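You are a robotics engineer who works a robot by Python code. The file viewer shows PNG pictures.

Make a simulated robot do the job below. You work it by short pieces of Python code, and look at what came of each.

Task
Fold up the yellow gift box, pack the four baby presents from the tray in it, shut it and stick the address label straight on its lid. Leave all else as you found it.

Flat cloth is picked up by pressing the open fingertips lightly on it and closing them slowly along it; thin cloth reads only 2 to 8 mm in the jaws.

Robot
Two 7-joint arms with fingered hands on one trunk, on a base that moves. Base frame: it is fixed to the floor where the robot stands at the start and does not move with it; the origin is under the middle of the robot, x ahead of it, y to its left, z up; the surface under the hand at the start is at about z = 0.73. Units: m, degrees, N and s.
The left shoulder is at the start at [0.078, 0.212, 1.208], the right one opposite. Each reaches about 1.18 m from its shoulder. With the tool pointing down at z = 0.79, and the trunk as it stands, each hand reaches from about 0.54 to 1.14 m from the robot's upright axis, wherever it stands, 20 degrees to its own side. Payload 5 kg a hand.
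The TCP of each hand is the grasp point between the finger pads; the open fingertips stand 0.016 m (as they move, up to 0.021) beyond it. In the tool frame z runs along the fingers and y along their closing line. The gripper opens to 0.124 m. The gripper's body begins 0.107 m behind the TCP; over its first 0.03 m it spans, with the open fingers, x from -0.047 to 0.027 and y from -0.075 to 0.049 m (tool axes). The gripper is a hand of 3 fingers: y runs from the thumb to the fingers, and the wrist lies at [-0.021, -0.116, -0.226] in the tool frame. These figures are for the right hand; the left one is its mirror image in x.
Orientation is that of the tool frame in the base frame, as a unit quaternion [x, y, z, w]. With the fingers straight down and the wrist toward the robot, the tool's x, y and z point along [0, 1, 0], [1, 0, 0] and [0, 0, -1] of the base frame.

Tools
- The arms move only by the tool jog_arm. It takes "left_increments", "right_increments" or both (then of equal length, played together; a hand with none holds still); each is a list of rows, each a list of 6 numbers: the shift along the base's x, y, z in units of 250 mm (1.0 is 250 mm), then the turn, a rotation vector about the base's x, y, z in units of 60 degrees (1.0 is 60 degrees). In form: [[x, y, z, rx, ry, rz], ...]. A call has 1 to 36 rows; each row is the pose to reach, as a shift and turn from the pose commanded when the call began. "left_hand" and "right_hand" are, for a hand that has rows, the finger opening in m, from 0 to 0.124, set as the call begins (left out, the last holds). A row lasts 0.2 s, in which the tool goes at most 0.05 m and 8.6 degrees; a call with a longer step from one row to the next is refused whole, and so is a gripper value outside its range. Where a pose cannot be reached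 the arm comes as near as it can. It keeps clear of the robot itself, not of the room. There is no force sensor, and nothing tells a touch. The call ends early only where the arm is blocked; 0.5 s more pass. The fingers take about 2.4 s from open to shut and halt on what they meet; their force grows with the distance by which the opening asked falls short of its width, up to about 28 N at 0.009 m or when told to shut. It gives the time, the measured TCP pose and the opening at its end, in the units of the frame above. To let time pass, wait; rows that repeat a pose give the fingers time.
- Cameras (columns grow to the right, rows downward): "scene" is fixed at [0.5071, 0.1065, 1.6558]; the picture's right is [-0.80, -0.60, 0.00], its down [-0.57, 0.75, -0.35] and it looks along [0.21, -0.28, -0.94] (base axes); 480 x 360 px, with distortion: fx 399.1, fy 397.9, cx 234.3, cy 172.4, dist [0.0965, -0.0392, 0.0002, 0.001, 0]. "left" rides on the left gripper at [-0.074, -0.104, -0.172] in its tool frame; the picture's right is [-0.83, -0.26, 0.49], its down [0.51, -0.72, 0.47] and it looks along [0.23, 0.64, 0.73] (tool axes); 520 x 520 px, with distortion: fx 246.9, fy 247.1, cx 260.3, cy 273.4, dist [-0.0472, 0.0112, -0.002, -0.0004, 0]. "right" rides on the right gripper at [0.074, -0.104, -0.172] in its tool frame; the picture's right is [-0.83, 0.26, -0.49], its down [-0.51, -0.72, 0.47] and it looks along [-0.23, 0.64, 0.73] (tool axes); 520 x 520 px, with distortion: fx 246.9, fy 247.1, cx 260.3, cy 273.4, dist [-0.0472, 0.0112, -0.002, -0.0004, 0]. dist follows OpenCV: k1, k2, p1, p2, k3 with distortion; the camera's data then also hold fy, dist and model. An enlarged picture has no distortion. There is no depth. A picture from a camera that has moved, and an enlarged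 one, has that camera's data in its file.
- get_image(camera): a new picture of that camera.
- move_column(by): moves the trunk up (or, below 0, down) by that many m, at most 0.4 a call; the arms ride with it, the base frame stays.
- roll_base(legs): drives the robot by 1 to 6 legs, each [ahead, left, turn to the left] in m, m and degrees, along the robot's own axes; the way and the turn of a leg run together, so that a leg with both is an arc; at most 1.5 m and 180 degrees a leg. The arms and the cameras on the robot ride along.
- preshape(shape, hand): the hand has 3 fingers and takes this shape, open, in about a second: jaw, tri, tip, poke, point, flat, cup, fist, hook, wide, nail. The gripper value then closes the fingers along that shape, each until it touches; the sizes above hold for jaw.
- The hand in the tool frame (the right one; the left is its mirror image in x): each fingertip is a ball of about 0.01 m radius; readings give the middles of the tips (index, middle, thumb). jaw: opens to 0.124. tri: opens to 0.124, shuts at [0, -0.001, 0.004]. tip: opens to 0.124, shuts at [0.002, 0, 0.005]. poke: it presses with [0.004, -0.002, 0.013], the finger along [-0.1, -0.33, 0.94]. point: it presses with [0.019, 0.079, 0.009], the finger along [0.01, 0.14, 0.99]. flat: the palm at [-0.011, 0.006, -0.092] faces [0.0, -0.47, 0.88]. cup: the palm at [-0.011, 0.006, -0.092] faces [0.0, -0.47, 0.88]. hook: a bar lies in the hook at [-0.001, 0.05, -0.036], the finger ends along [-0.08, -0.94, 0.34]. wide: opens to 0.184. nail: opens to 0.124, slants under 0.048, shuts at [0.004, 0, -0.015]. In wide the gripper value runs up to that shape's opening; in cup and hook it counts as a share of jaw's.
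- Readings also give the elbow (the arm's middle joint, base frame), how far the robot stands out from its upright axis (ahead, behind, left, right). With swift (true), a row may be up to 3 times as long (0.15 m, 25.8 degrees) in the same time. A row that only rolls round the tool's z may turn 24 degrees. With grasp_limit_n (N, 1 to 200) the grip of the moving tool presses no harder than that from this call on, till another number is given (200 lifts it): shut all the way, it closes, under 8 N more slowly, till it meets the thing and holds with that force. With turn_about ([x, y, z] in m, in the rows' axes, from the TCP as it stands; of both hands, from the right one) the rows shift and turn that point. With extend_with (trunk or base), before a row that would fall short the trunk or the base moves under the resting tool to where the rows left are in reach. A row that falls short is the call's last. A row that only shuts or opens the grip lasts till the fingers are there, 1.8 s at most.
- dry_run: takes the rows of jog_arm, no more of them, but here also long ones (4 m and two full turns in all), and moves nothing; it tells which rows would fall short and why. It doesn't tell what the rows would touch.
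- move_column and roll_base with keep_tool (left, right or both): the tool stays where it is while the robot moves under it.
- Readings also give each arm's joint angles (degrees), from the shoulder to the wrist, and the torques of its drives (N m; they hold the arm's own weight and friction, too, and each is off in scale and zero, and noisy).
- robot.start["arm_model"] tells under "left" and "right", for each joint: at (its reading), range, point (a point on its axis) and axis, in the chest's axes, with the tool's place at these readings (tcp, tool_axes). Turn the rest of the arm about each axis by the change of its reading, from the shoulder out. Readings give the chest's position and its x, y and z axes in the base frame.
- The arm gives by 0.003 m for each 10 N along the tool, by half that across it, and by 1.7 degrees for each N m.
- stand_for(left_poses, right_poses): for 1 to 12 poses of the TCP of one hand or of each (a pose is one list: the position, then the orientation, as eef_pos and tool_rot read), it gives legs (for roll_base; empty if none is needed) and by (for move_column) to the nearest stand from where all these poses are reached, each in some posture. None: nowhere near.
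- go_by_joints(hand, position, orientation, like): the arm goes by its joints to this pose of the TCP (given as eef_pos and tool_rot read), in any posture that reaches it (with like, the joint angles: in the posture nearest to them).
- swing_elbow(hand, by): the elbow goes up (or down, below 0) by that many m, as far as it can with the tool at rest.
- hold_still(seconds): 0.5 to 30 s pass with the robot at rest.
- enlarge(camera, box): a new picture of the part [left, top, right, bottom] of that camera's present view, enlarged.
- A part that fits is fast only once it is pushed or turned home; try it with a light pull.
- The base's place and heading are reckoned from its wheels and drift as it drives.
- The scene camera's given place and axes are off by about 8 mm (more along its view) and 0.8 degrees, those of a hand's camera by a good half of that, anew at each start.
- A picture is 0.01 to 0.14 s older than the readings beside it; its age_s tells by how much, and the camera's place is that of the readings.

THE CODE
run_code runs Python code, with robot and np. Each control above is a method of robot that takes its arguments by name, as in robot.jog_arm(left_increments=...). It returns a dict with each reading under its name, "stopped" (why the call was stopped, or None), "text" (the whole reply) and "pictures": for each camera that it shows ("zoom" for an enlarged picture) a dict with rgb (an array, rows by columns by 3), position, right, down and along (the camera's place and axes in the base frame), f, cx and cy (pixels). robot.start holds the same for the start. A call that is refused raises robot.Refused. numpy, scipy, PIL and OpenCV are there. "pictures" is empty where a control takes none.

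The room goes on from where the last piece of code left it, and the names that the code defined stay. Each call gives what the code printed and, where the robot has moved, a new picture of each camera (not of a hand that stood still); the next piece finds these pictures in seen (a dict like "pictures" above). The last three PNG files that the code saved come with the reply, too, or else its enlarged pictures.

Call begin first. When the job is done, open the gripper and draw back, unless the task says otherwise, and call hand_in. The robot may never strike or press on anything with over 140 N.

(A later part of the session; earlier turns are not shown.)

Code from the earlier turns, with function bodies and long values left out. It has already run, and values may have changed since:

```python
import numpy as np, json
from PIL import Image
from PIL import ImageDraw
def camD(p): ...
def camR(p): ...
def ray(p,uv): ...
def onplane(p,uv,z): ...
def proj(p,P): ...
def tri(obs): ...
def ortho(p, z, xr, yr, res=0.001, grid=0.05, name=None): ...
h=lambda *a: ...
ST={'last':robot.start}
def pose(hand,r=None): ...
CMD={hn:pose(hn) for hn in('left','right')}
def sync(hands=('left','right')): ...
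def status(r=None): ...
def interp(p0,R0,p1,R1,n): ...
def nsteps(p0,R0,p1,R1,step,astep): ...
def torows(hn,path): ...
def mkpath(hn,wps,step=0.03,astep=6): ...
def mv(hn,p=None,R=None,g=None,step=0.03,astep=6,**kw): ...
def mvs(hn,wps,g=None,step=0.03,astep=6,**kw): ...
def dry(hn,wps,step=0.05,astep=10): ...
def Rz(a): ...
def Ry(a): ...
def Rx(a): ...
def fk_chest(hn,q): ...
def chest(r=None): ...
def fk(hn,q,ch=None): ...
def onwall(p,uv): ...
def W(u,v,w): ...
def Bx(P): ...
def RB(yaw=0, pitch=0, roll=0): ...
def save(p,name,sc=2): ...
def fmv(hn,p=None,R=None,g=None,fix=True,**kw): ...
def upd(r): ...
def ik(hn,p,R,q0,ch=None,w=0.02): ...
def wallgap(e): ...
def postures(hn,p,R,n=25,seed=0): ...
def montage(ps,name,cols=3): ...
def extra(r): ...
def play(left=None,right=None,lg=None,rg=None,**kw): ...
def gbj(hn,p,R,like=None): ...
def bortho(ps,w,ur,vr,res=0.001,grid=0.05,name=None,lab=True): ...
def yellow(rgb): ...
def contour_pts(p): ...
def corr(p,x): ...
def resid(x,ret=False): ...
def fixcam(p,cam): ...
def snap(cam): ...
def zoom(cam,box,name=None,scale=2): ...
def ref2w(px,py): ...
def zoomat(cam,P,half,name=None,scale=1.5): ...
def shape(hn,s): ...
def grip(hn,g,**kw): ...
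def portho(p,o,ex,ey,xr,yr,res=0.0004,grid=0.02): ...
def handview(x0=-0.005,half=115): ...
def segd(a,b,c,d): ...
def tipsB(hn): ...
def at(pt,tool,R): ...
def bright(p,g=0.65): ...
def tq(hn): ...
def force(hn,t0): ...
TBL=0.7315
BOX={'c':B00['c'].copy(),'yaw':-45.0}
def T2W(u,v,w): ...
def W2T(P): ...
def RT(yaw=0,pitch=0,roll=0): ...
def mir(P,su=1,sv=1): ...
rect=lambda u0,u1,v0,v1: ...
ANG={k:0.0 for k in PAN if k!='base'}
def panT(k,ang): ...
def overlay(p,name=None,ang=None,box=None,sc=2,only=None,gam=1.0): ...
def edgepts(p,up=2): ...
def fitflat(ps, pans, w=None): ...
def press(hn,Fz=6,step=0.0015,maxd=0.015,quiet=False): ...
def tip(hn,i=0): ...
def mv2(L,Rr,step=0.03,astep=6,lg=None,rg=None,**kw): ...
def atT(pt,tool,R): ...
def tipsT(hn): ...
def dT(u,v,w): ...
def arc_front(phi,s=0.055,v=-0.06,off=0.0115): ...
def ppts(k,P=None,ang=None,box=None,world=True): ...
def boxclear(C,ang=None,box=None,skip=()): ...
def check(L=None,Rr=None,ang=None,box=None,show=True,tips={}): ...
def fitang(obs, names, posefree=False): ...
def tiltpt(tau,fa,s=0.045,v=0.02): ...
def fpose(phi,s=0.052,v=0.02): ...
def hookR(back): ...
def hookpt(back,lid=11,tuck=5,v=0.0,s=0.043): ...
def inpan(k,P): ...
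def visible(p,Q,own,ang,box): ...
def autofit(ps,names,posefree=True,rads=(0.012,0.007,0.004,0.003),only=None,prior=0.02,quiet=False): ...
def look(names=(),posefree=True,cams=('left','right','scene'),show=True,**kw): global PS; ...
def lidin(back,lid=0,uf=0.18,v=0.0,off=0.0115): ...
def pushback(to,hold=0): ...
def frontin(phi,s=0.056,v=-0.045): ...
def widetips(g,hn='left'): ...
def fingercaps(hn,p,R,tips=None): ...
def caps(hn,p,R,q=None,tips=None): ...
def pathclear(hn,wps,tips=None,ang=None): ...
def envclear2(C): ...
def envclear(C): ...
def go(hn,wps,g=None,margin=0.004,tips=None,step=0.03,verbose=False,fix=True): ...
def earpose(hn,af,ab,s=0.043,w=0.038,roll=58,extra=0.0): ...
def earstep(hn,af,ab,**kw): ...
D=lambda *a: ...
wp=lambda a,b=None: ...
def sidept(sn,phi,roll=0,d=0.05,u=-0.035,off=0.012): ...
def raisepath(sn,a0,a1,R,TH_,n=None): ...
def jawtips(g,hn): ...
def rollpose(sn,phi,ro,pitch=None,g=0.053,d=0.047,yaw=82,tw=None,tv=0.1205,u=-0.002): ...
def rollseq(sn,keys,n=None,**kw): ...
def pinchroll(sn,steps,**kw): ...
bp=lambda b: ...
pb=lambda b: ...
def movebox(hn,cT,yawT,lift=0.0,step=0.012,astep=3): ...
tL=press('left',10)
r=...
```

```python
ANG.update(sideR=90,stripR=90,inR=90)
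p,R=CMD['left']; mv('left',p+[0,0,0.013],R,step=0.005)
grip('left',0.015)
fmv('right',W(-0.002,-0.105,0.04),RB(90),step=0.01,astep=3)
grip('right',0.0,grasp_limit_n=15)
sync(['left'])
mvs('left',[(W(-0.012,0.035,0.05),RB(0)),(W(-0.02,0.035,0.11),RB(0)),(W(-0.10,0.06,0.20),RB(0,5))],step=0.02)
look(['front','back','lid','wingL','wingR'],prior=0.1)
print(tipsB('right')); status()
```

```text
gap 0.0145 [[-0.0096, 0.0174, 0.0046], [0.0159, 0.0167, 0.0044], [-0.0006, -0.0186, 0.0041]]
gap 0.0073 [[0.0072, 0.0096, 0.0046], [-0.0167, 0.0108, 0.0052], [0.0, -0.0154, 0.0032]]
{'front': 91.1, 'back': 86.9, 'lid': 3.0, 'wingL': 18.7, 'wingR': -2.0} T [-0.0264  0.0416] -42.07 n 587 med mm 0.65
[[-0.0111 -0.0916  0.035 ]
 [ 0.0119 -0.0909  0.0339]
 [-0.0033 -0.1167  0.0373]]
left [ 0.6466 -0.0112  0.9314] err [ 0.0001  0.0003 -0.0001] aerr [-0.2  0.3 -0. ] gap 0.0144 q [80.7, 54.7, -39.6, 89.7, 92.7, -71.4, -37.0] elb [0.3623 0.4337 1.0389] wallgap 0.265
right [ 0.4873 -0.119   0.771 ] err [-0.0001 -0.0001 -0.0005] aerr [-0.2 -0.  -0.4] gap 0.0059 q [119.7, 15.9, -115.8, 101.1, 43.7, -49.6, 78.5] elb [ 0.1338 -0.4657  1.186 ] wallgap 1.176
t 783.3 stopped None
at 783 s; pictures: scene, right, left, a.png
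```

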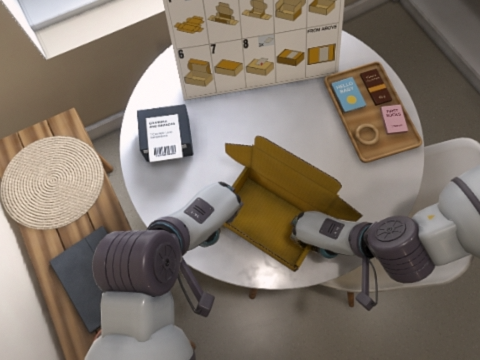

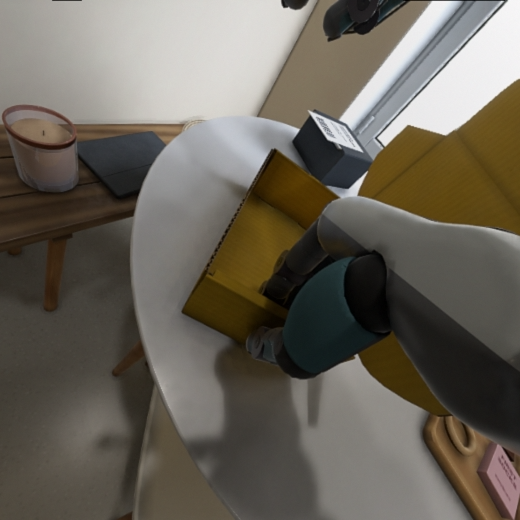

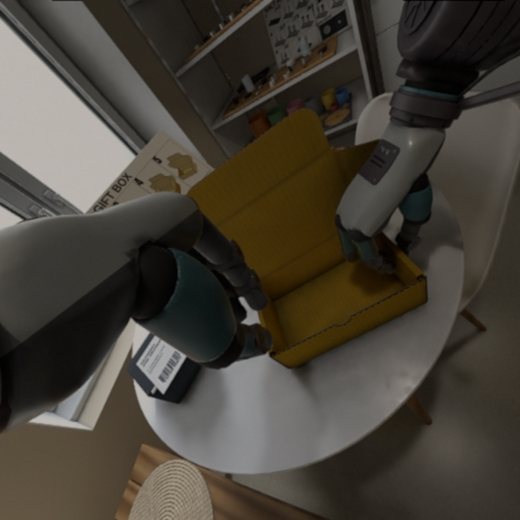

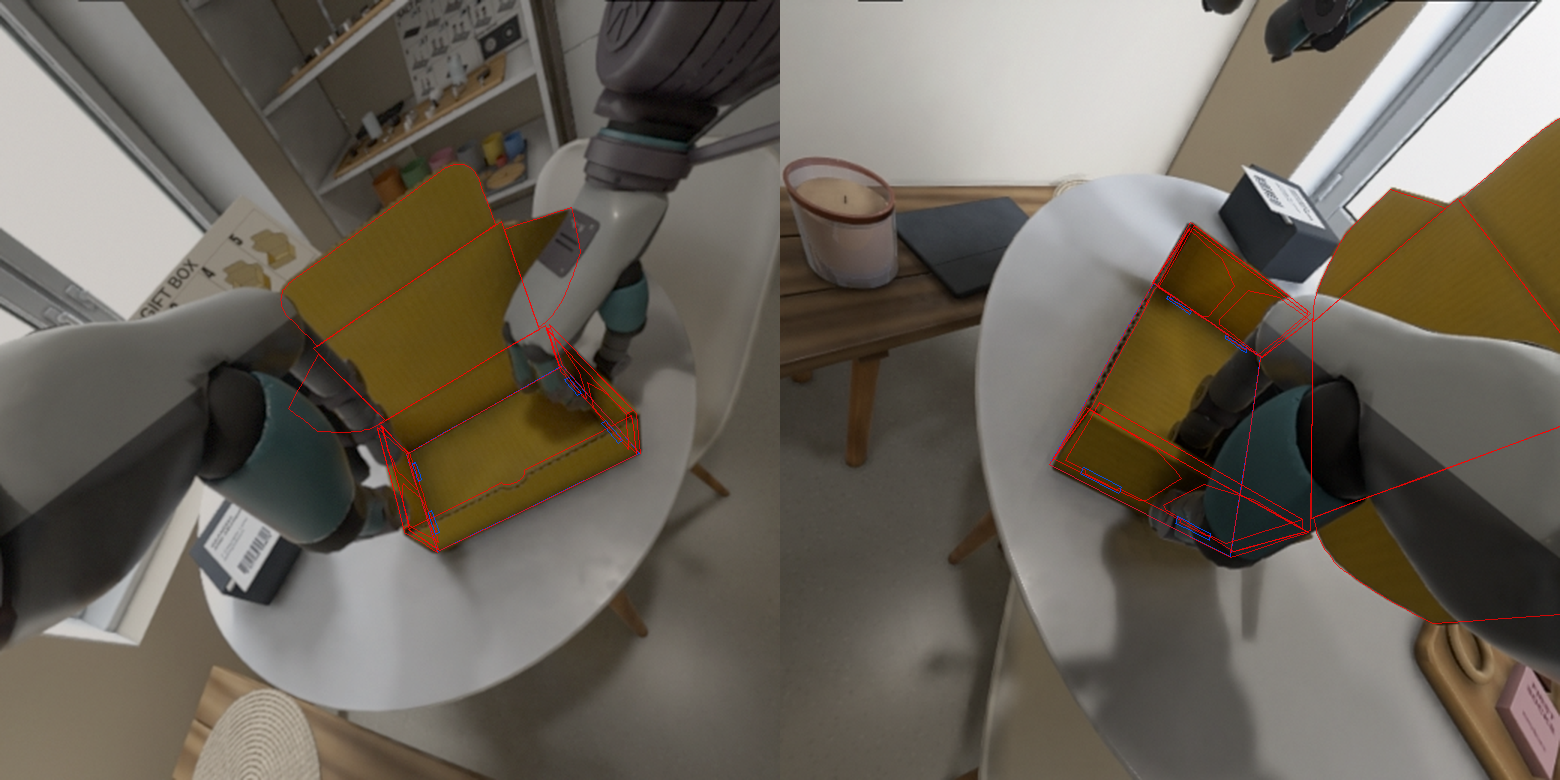

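```python
go('left',[(T2W(-0.2,0.16,0.27),RT(-20,10))],verbose=True)
p0,R0=CMD['right']; rel=Bx(p0); Rrel=Rz(-BOX['yaw'])*R0
for cT,yT in [((0.0,0.03),-10),((0.02,0.02),10),((0.02,0.02),20)]:
    c=T2W(cT[0],cT[1],0); y=yT-45
    check(Rr=(c+Rz(y).apply(rel),Rz(y)*Rrel),box=dict(c=c,yaw=y))
print(dry('right',[(c+Rz(y).apply(rel),Rz(y)*Rrel)]))
print(robot.start['arm_model']['right'])
```

```text
left box (0.118, 'middle0', 'tuck', 0) env (0.006, 'fore', 'wall') hands (np.float64(0.114), 'index', 'palm') ikerr 0.0 n 11
WALL near 0.16303020000000001 [0.2541, 0.5963, 1.1538]
WALL near 0.16060620000000003 [0.2534, 0.5993, 1.1564]
  left env 0.006 fore/wall box [(0.235, 'middle0', 'tuck'), (0.249, 'index0', 'tuck')]
  right q=[129, 16, -130, 89, 99, -16, 5] elbz=1.26 env 0.119 palm/table box [(0.026, 'index0', 'inR'), (0.026, 'thumb0', 'stripR')] | hands 0.235 ('index', 'palm')
  left env 0.006 fore/wall box [(0.223, 'middle0', 'tuck'), (0.239, 'index0', 'tuck')]
  right q=[114, 21, -107, 73, 119, -41, -48] elbz=1.15 env 0.119 palm/table box [(0.026, 'index0', 'stripR'), (0.026, 'thumb0', 'stripR')] | hands 0.271 ('index', 'palm')
  left env 0.006 fore/wall box [(0.205, 'middle0', 'tuck'), (0.222, 'index0', 'tuck')]
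  right q=[111, 18, -102, 63, 123, -51, -63] elbz=1.13 env 0.119 palm/table box [(0.026, 'index0', 'stripR'), (0.026, 'thumb0', 'stripR')] | hands 0.277 ('index', 'palm')
every row is in reach
right fingertips at the last pose, as now bent (base frame): [[0.557, -0.243, 0.768], [0.578, -0.252, 0.767], [0.554, -0.269, 0.769]]
{'at': [0.25, 123.35, 5.74, 132.08, 45.18, -36.94, 88.41], 'range': [[-66.0, 170.0], [-23.0, 147.0], [-147.0, 147.0], [2.0, 144.0], [-164.0, 164.0], [-115.0, 115.0], [-172.0, 172.0]], 'point': [[0.02, -0.128, 0.0], [0.02, -0.2117, 0.0], [0.0197, -0.3316, 0.0789], [0.0546, -0.6094, 0.2661], [0.183, -0.5455, 0.2401], [0.4051, -0.3651, 0.149], [0.4556, -0.3651, 0.1271]], 'axis': [[0.0, -1.0, 0.0], [-1.0, 0.0, -0.0043], [-0.0024, -0.8354, 0.5497], [-0.1036, 0.547, 0.8307], [0.7398, 0.6006, -0.3032], [0.3985, -0.0281, 0.9168], [0.9171, -0.0001, -0.3986]], 'slides': [False, False, False, False, False, False, False], 'tcp': [0.617, -0.3438, 0.0098], 'tool_axes': [[0.0003, 1.0, 0.0002], [0.8703, -0.0003, 0.4925], [0.4925, 0.0001, -0.8703]]}
at 787 s; pictures: scene, left
```

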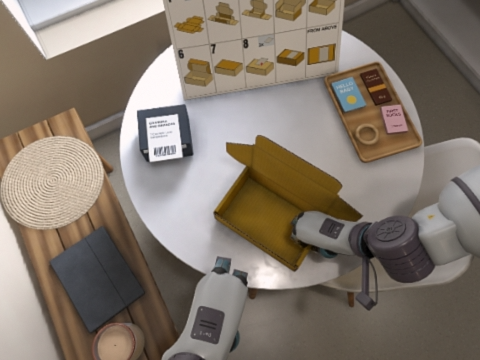

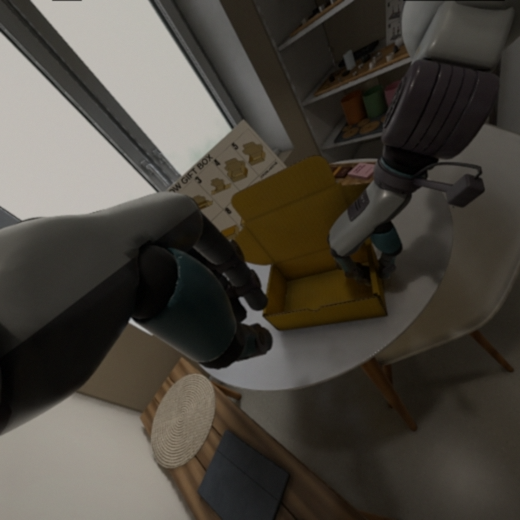

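```python
r=upd(robot.swing_elbow(hand='left',by=-0.2)); print(r['stopped'],r['left_elbow'],wallgap(r['left_elbow'])); sync(['left'])
movebox('right',(0.0,0.04),-10,lift=0.001)
movebox('right',(0.02,0.025),18,lift=0.001)
look(['front','back','lid','wingL','wingR'],prior=0.1)
status()
```

```text
None [0.2529, 0.5181, 0.9636] 0.23438340000000002
{'front': 89.9, 'back': 88.4, 'lid': 1.8, 'wingL': 18.1, 'wingR': 0.4} T [0.0258 0.0261] 14.58 n 641 med mm 0.78
left [0.5497 0.0887 1.0017] err [-0.0002  0.0001  0.0003] aerr [ 0.2 -0.2 -0.1] gap 0.0145 q [47.5, 56.8, 3.6, 117.7, 77.5, -77.4, -9.9] elb [0.2546 0.5165 0.9681] wallgap 0.235
right [ 0.5607 -0.2506  0.7716] err [-0.0007  0.      0.0001] aerr [ 0.1  0.1 -0.5] gap 0.0033 q [109.4, 18.3, -99.1, 64.8, 118.6, -50.7, -58.7] elb [ 0.1163 -0.4791  1.114 ] wallgap 1.195
t 793.5 stopped None
at 794 s; pictures: scene, right, a.png
```

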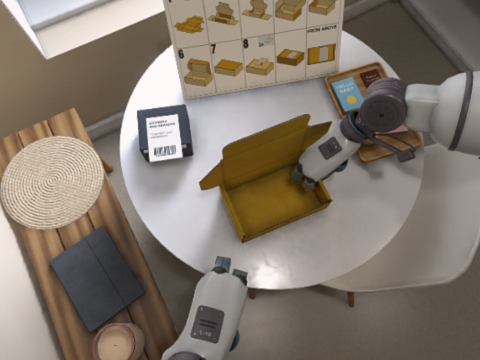

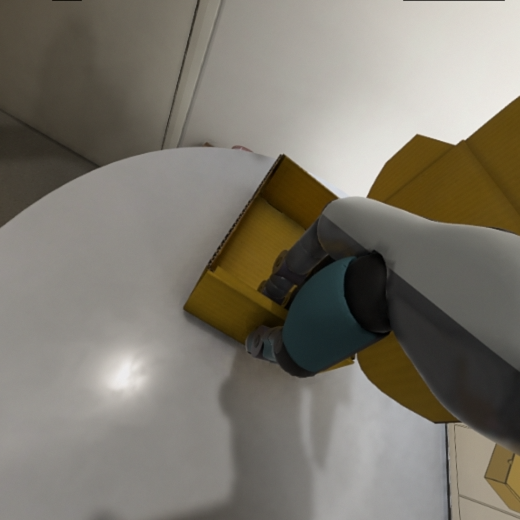

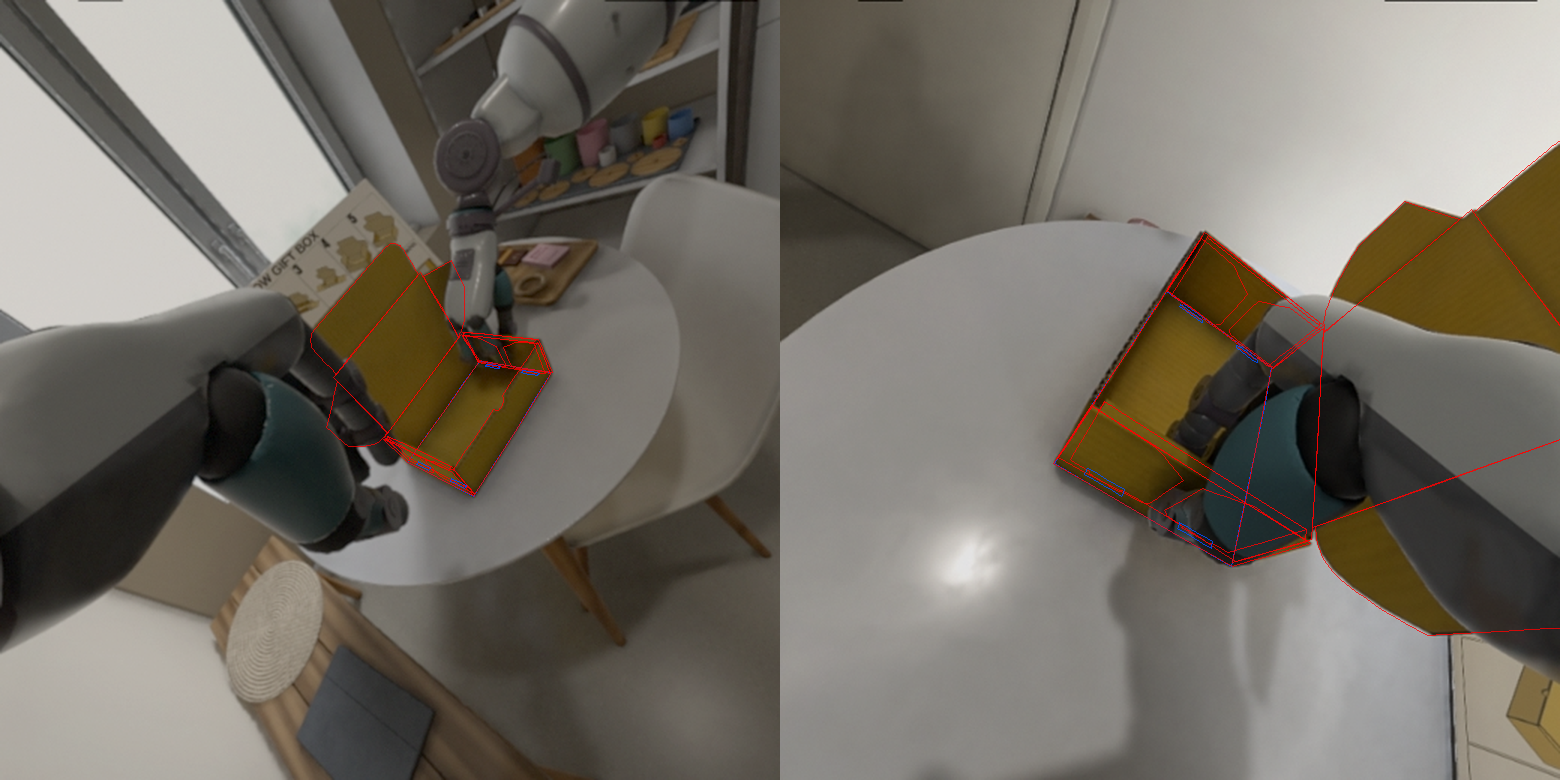

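```python
grip('right',0.04,grasp_limit_n=200)
p,R=CMD['right']
go('right',[(p+D(-0.004,0,0.08),R),(p+D(-0.06,-0.06,0.15),R)],margin=-0.004,verbose=True)
go('right',[(T2W(0.02,-0.27,0.20),RT(50,0)),(T2W(0.12,-0.20,0.17),RT(20,0))],verbose=True)
status()
look(['front','back','lid','wingL','wingR'],prior=0.1)
zs=zoomat('scene',T2W(0.21,-0.27,0.01),65,'b.png',2)
```

```text
gap 0.0387 [[0.0084, 0.0299, 0.0041], [-0.0158, 0.0295, 0.0058], [-0.0002, -0.0309, 0.004]]
right box (0.012, 'thumb', 'sideR', 0) env (0.036, 'middle', 'table') hands (np.float64(0.242), 'palm', 'index0') ikerr 0.0002 n 14
right box (0.063, 'index', 'wingR', 20) env (0.152, 'middle', 'table') hands (np.float64(0.27), 'palm', 'index0') ikerr 0.0 n 21
left [0.5504 0.0899 1.0026] err [0.0005 0.0013 0.0012] aerr [ 0.2 -0.2 -0.1] gap 0.0145 q [48.1, 57.0, 3.7, 117.7, 77.8, -77.7, -9.6] elb [0.2548 0.5162 0.9645] wallgap 0.235
right [ 0.5201 -0.3917  0.9016] err [-0.0018 -0.0006  0.0001] aerr [0.2 0.1 0.1] gap 0.0386 q [133.2, 30.7, -117.7, 94.5, 62.1, -52.8, 75.3] elb [ 0.0347 -0.5469  1.2815] wallgap 1.291
t 802.0 stopped None
{'front': 90.7, 'back': 87.8, 'lid': 2.1, 'wingL': 22.4, 'wingR': -2.2} T [0.025  0.0251] 14.18 n 602 med mm 1.0
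at 802 s; pictures: scene, right, a.png, b.png
```

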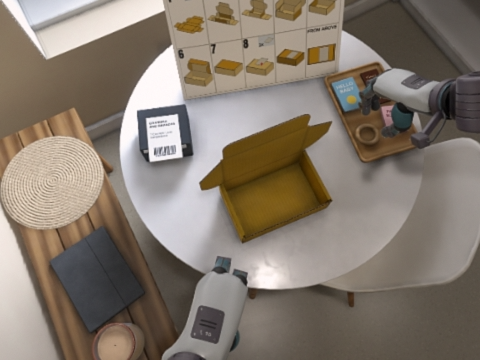

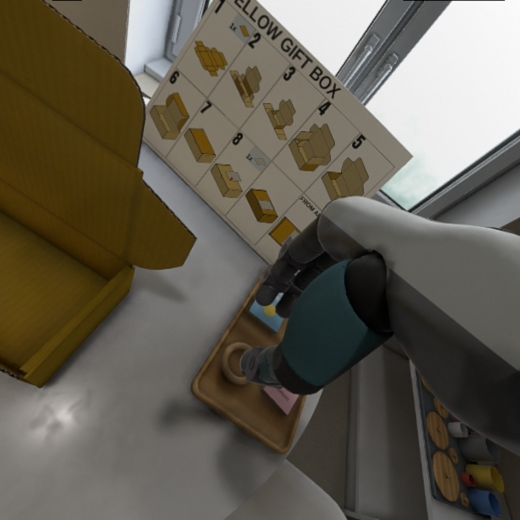

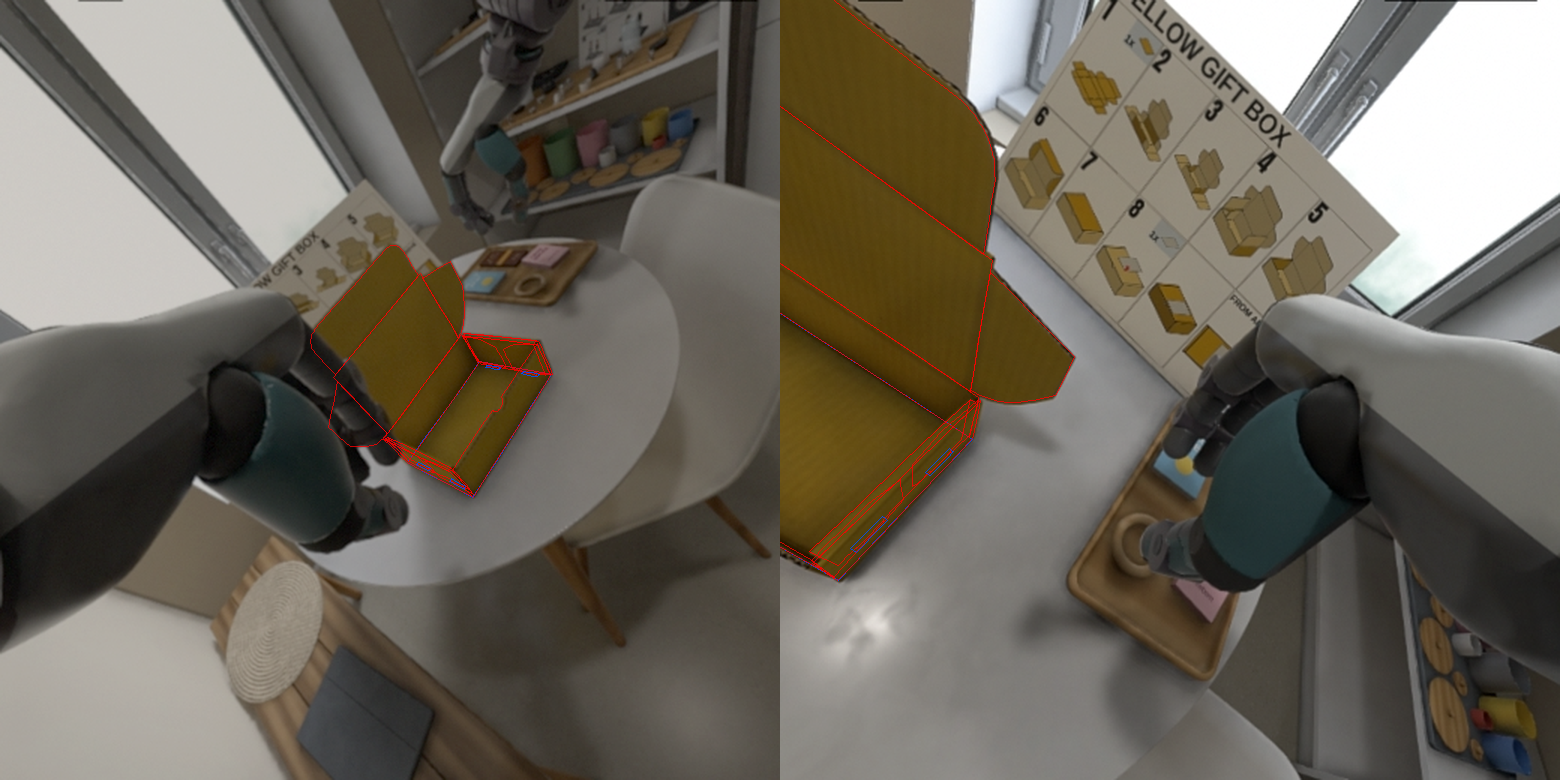

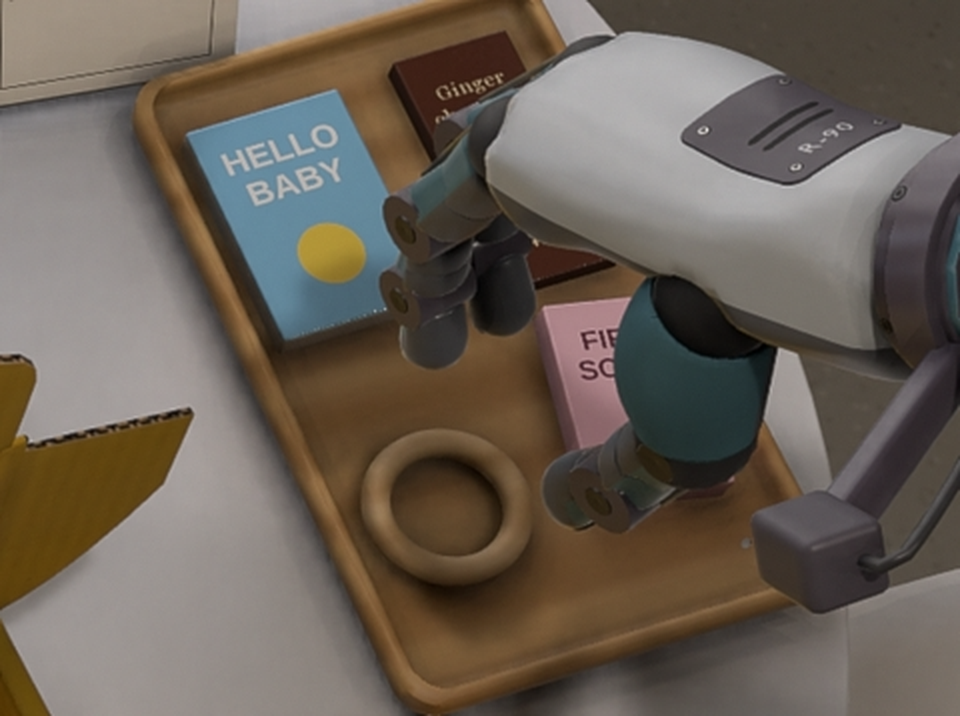

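```python
go('right',[(T2W(0.07,-0.42,0.19),RT(-15,0))],verbose=True)
zs=zoomat('scene',T2W(0.22,-0.27,0.01),60,'a.png',2)
zr=zoomat('right',T2W(0.22,-0.27,0.01),110,'b.png',2)
print(zs['rgb'].shape,zr['rgb'].shape); status()
```

```text
right box (0.078, 'index', 'wingR', 0) env (0.113, 'middle', 'chair') hands (np.float64(0.314), 'cam', 'index0') ikerr 0.0002 n 15
(358, 480, 3) (520, 520, 3)
left [0.5509 0.089  1.0009] err [ 0.001   0.0004 -0.0005] aerr [ 0.2 -0.2 -0.1] gap 0.0145 q [47.5, 56.8, 3.6, 117.7, 77.5, -77.4, -9.9] elb [0.254  0.5185 0.9664] wallgap 0.234
right [ 0.3313 -0.5119  0.9212] err [ 0.0003 -0.0006 -0.0003] aerr [-0.1 -0.  -0.3] gap 0.0386 q [139.3, 49.7, -122.3, 114.5, 56.2, -75.2, 104.7] elb [-0.1175 -0.613   1.2981] wallgap 1.415
t 804.7 stopped None
at 805 s; pictures: scene, right, a.png, b.png
```

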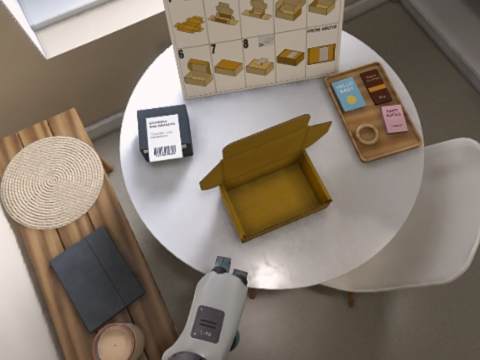

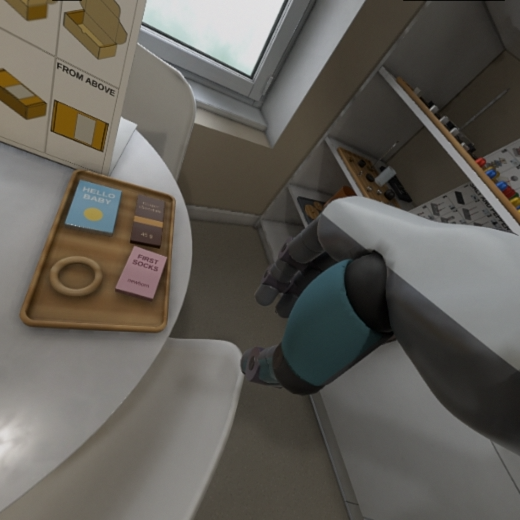

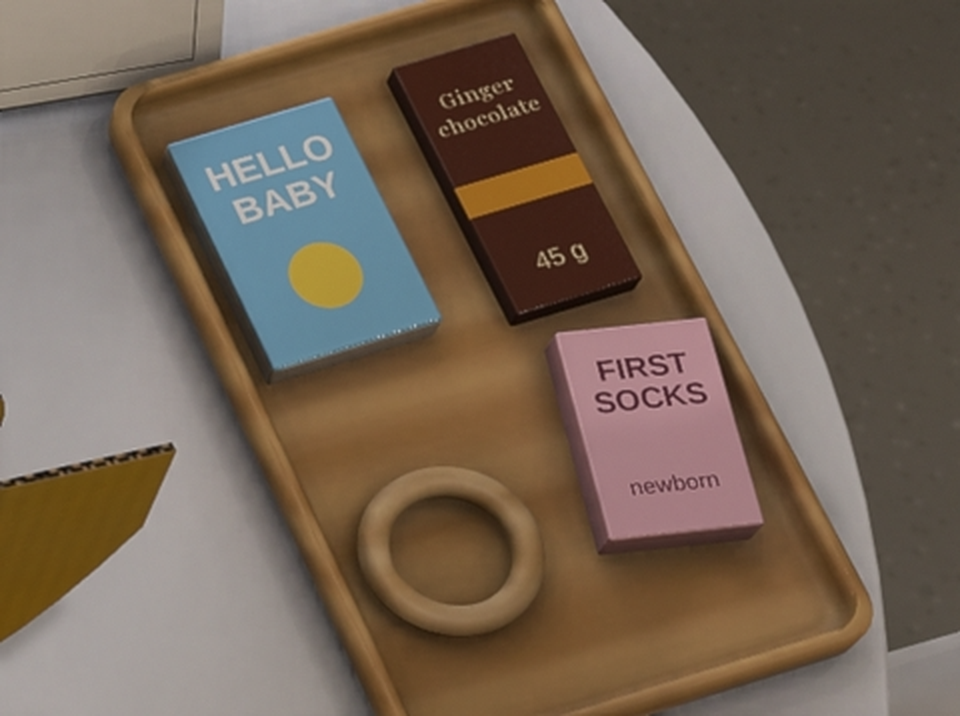

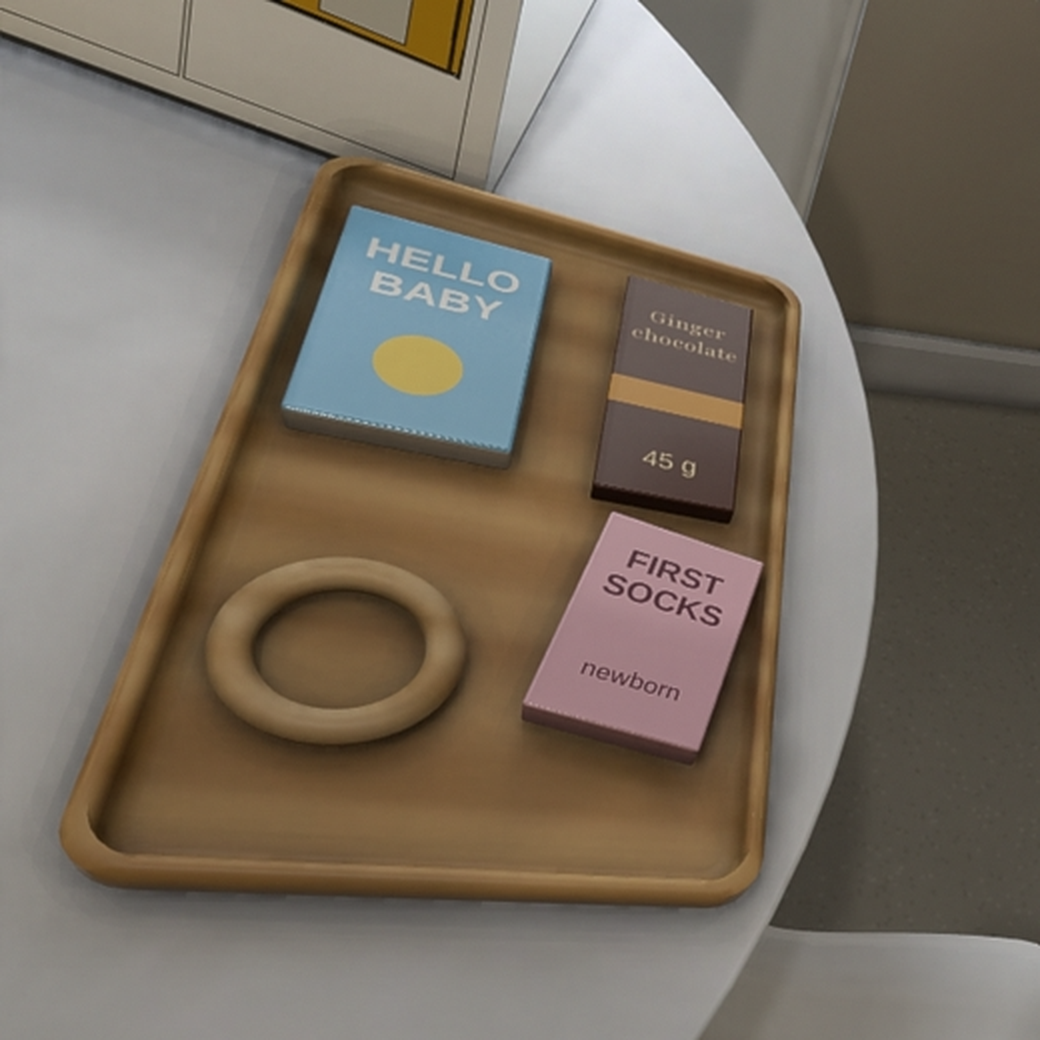

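```python
def px(x,y,sc=2): return ((x+0.5)/sc-0.5,(y+0.5)/sc-0.5)
C={'book':[((168,145),(352,205)),((331,97),(552,258)),((440,318),(511,452)),((274,371),(281,406))],
   'choc':[((393,68),(628,276)),((514,33),(754,309)),((641,277),(733,511)),((517,314),(592,486))],
   'sock':[((555,334),(614,513)),((705,318),(764,563)),((763,524),(698,754)),((610,540),(523,705))]}
OB={}
for k,v in C.items():
    Q=[]
    for a,b in v:
        X,e=tri([(zs,px(*a)),(zr,px(*b))]); Q.append(W2T(X)); print(k,W2T(X).round(4),e)
    Q=np.array(Q); OB[k]=Q
    print('  sides',[round(float(np.linalg.norm(Q[i,:2]-Q[(i+1)%4,:2])),4) for i in range(4)],'c',Q.mean(0).round(4),'yaw',np.degrees(np.arctan2(*((Q[0]+Q[1]-Q[2]-Q[3])[[1,0]]))).round(1))
# bottoms
for n,a,b in [('book fl',(268,382),(284,427)),('choc fl',(511,324),(592,497)),('choc fr',(636,288),(731,522)),('sock fl',(600,553),(523,720)),('sock fr',(754,539),(693,765)),
              ('tray FL top',(125,100),(335,163)),('tray nr',(862,618),(745,885)),('ring c',(451,548),(337,647)),('dot',(326,275),(417,365))]:
    X,e=tri([(zs,px(*a)),(zr,px(*b))]); print(n,W2T(X).round(4),e)
for pnt in [(206,650),(468,650),(337,557),(337,744)]:
    print(W2T(onplane(zr,px(*pnt),TBL+0.012)).round(4))
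```

```text
book [ 0.3122 -0.182   0.0209] [0.0008 0.0008]
book [ 0.3226 -0.24    0.0207] [0.0014 0.0014]
book [ 0.2371 -0.2554  0.0172] [0.0008 0.0008]
book [ 0.2255 -0.1971  0.0194] [0.0008 0.0008]
  sides [0.0588, 0.0868, 0.0595, 0.0881] c [ 0.2743 -0.2186  0.0196] yaw 10.1
choc [ 0.3314 -0.2638  0.0181] [0.001 0.001]
choc [ 0.3393 -0.3078  0.018 ] [0.0017 0.0017]
choc [ 0.2428 -0.3244  0.016 ] [0.0012 0.0012]
choc [ 0.2351 -0.2808  0.016 ] [0.0006 0.0006]
  sides [0.0447, 0.0979, 0.0443, 0.0978] c [ 0.2872 -0.2942  0.017 ] yaw 9.9
sock [ 0.2254 -0.2901  0.0181] [0.0009 0.0009]
sock [ 0.2236 -0.3392  0.0186] [0.0012 0.0012]
sock [ 0.1498 -0.3375  0.0155] [0.0003 0.0003]
sock [ 0.1509 -0.2875  0.0177] [0.0003 0.0003]
  sides [0.0491, 0.0738, 0.05, 0.0746] c [ 0.1874 -0.3136  0.0175] yaw -1.7
book fl [ 0.2257 -0.1973  0.01  ] [0.0001 0.0001]
choc fl [ 0.2356 -0.2812  0.0088] [0.0008 0.0008]
choc fr [ 0.2425 -0.325   0.0096] [0.0013 0.0013]
sock fl [ 0.1512 -0.2879  0.0072] [0.0002 0.0002]
sock fr [ 0.1489 -0.3373  0.0078] [0.0008 0.0008]
tray FL top [ 0.3299 -0.1711  0.0207] [0.0007 0.0007]
tray nr [ 0.1151 -0.3617  0.0091] [0.0006 0.0006]
ring c [ 0.1565 -0.2385  0.0149] [0.0001 0.0001]
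dot [ 0.2564 -0.2216  0.0205] [0.0007 0.0007]
[ 0.1476 -0.2116  0.012 ]
[ 0.1671 -0.2677  0.012 ]
[ 0.1859 -0.2269  0.012 ]
[ 0.1296 -0.2488  0.012 ]
at 805 s; pictures: none, as the robot has not moved
```

```python
o=T2W(0,0,0.017); ex=T2W(0,-1,0)-T2W(0,0,0); ey=T2W(-1,0,0)-T2W(0,0,0)
I1=portho(zs,o,ex,ey,(0.15,0.39),(-0.39,-0.06),res=0.0003,grid=0.02)
I2=portho(zr,o,ex,ey,(0.15,0.39),(-0.39,-0.06),res=0.0003,grid=0.02)
montage([I1,I2],'a.png',2)
```

```text
at 805 s; pictures: a.png
```

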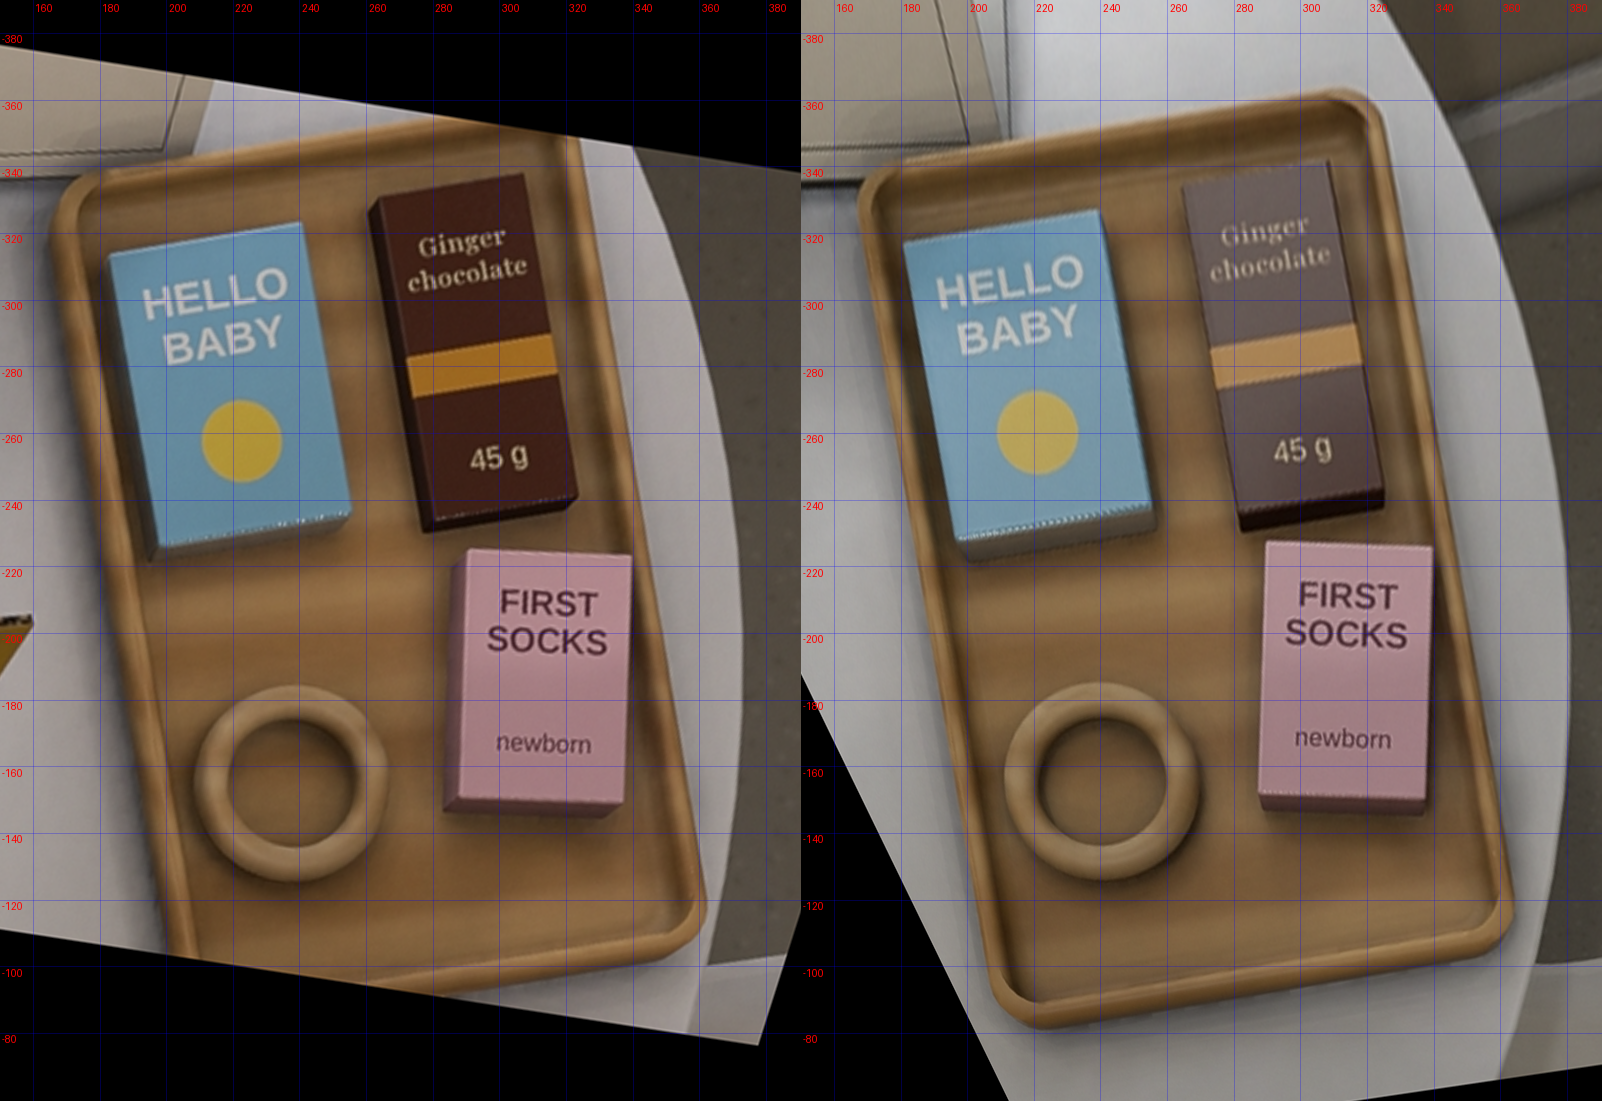

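```python
def Tdir(yaw): return dT(np.cos(np.radians(yaw)),np.sin(np.radians(yaw)),0)
cb=OB['book'].mean(0); yb=10.0; Rb=RT(yb,1.0)
pb=T2W(cb[0],cb[1],0)-0.004*Tdir(yb)
go('right',[(T2W(0.17,-0.30,0.16),RT(0,1)),(pb+[0,0,0.12],Rb)],g=0.099,verbose=True)
grip('right',0.099)
go('right',[(pb+[0,0,0.042],Rb)],verbose=True)
print(tipsT('right').round(4))
def marks(p,P,name=None,sc=1.5,r=0.01):
    im=Image.fromarray(p['rgb']); im=im.resize((int(im.width*sc),int(im.height*sc)),Image.LANCZOS); d=ImageDraw.Draw(im)
    for q in P:
        uv=(proj(p,q)[0]+0.5)*sc; rr=p['f']*r/np.linalg.norm(q-p['position'])*sc; d.ellipse([uv[0]-rr,uv[1]-rr,uv[0]+rr,uv[1]+rr],outline=(255,0,0))
    if name: im.save(name)
    return im
def tipsW(hn):
    p,R=pose(hn); return p+R.apply(np.array(ST['last'][hn+'_fingertips']))
def down(P,w): P=np.array(P,float).copy(); P[:,2]=TBL+w; return P
z=zoomat('right',T2W(*cb),110); marks(z,list(down(tipsW('right'),0.019))+list(tipsW('right')),'a.png',2)
z=zoomat('scene',T2W(*cb),45); marks(z,list(down(tipsW('right'),0.019))+list(tipsW('right')),'b.png',2)
```

```text
right box (0.107, 'cam', 'tuck', 19) env (0.072, 'middle0', 'board') hands (np.float64(0.385), 'cam', 'index0') ikerr 0.0002 n 20
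gap 0.101 [[0.0075, 0.0595, 0.0053], [-0.0156, 0.0588, 0.005], [-0.0005, -0.0603, 0.0037]]
right box (0.05, 'cam', 'wingR', 5) env (0.013, 'middle', 'board') hands (np.float64(0.396), 'cam', 'index0') ikerr 0.0002 n 6
[[ 0.328  -0.2013  0.0385]
 [ 0.3314 -0.2242  0.0388]
 [ 0.2115 -0.23    0.0381]]
at 811 s; pictures: scene, right, a.png, b.png
```

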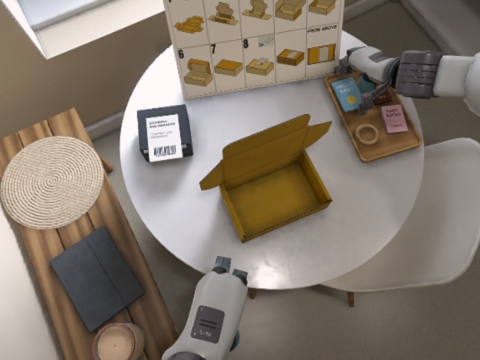

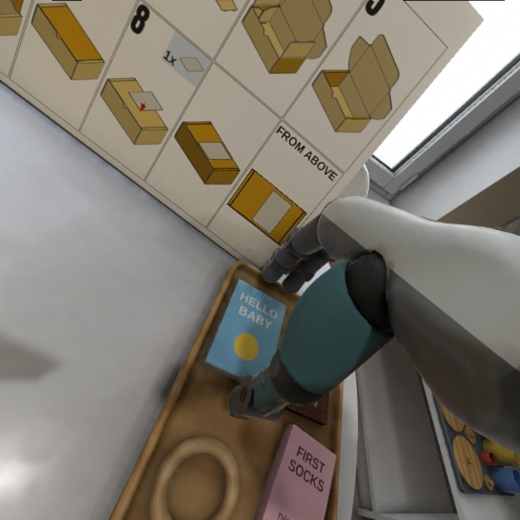

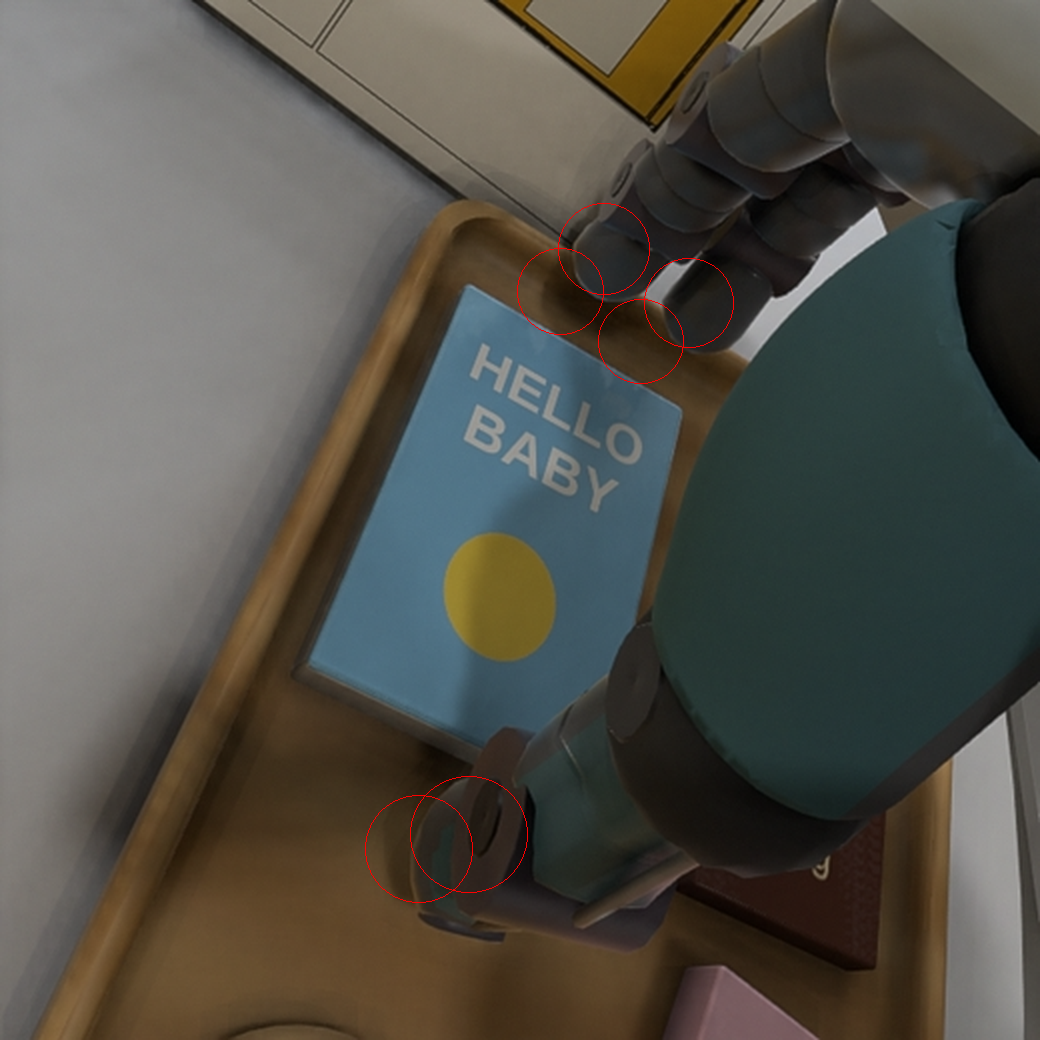

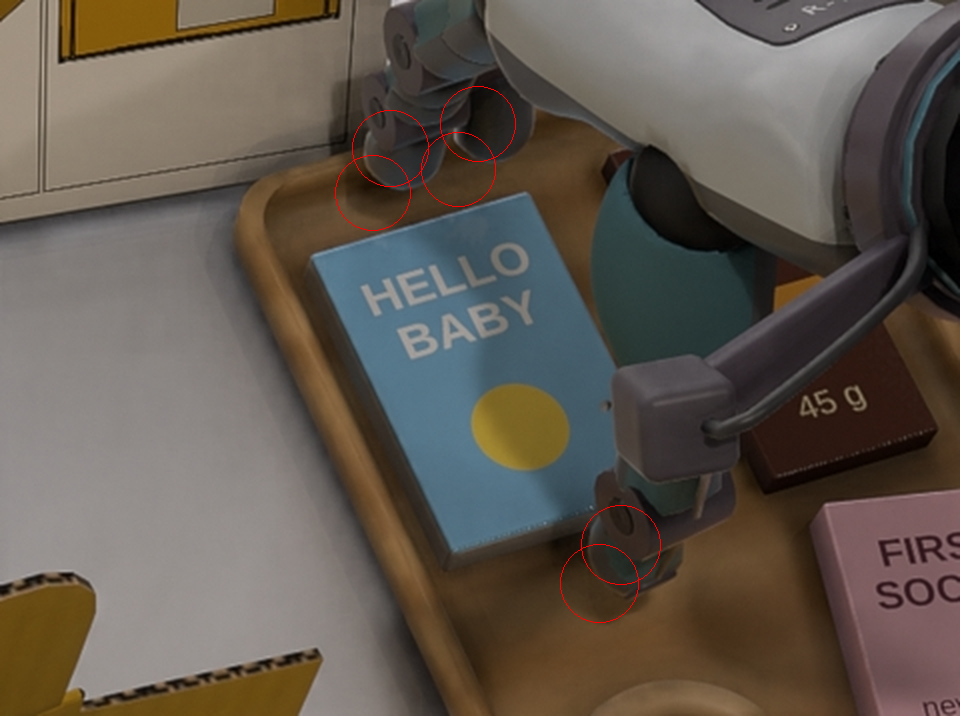

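```python
t0=tq('right')
mv('right',pb+[0,0,0.031],Rb,step=0.006); print(force('right',t0))
mv('right',pb+[0,0,0.025]-0.004*Tdir(yb),Rb,step=0.003); print(force('right',t0),tipsT('right')[:,2].round(4))
press('right',2.5,step=0.0012,maxd=0.009)
p,R=CMD['right']; mv('right',p+[0,0,0.0012],R)
grip('right',0.07,grasp_limit_n=10)
print(tipsT('right').round(4))
p,R=CMD['right']; r=mv('right',p+[0,0,0.03]-0.01*Tdir(yb),R,step=0.008); print(r['right_finger_gap'])
z=zoomat('right',T2W(*cb),110,'a.png',1.5)
```

```text
[-0.6 -0.7  0.6]
[-2.1 -0.2  2.7] [0.0207 0.021  0.0201]
press right [(0.0202, -0.0005, 0.4), (0.019, 0.0004, 0.5), (0.0178, 0.0015, 1.9), (0.0166, 0.0025, 3.6)] tips w [0.0146 0.0147 0.0153]
gap 0.0972 [[0.0075, 0.0595, 0.0053], [-0.0159, 0.0584, 0.0048], [0.0, -0.0607, 0.0026]]
[[ 0.3245 -0.2015  0.0148]
 [ 0.3274 -0.2247  0.0153]
 [ 0.2073 -0.2296  0.0155]]
0.0999
at 825 s; pictures: scene, right, a.png
```

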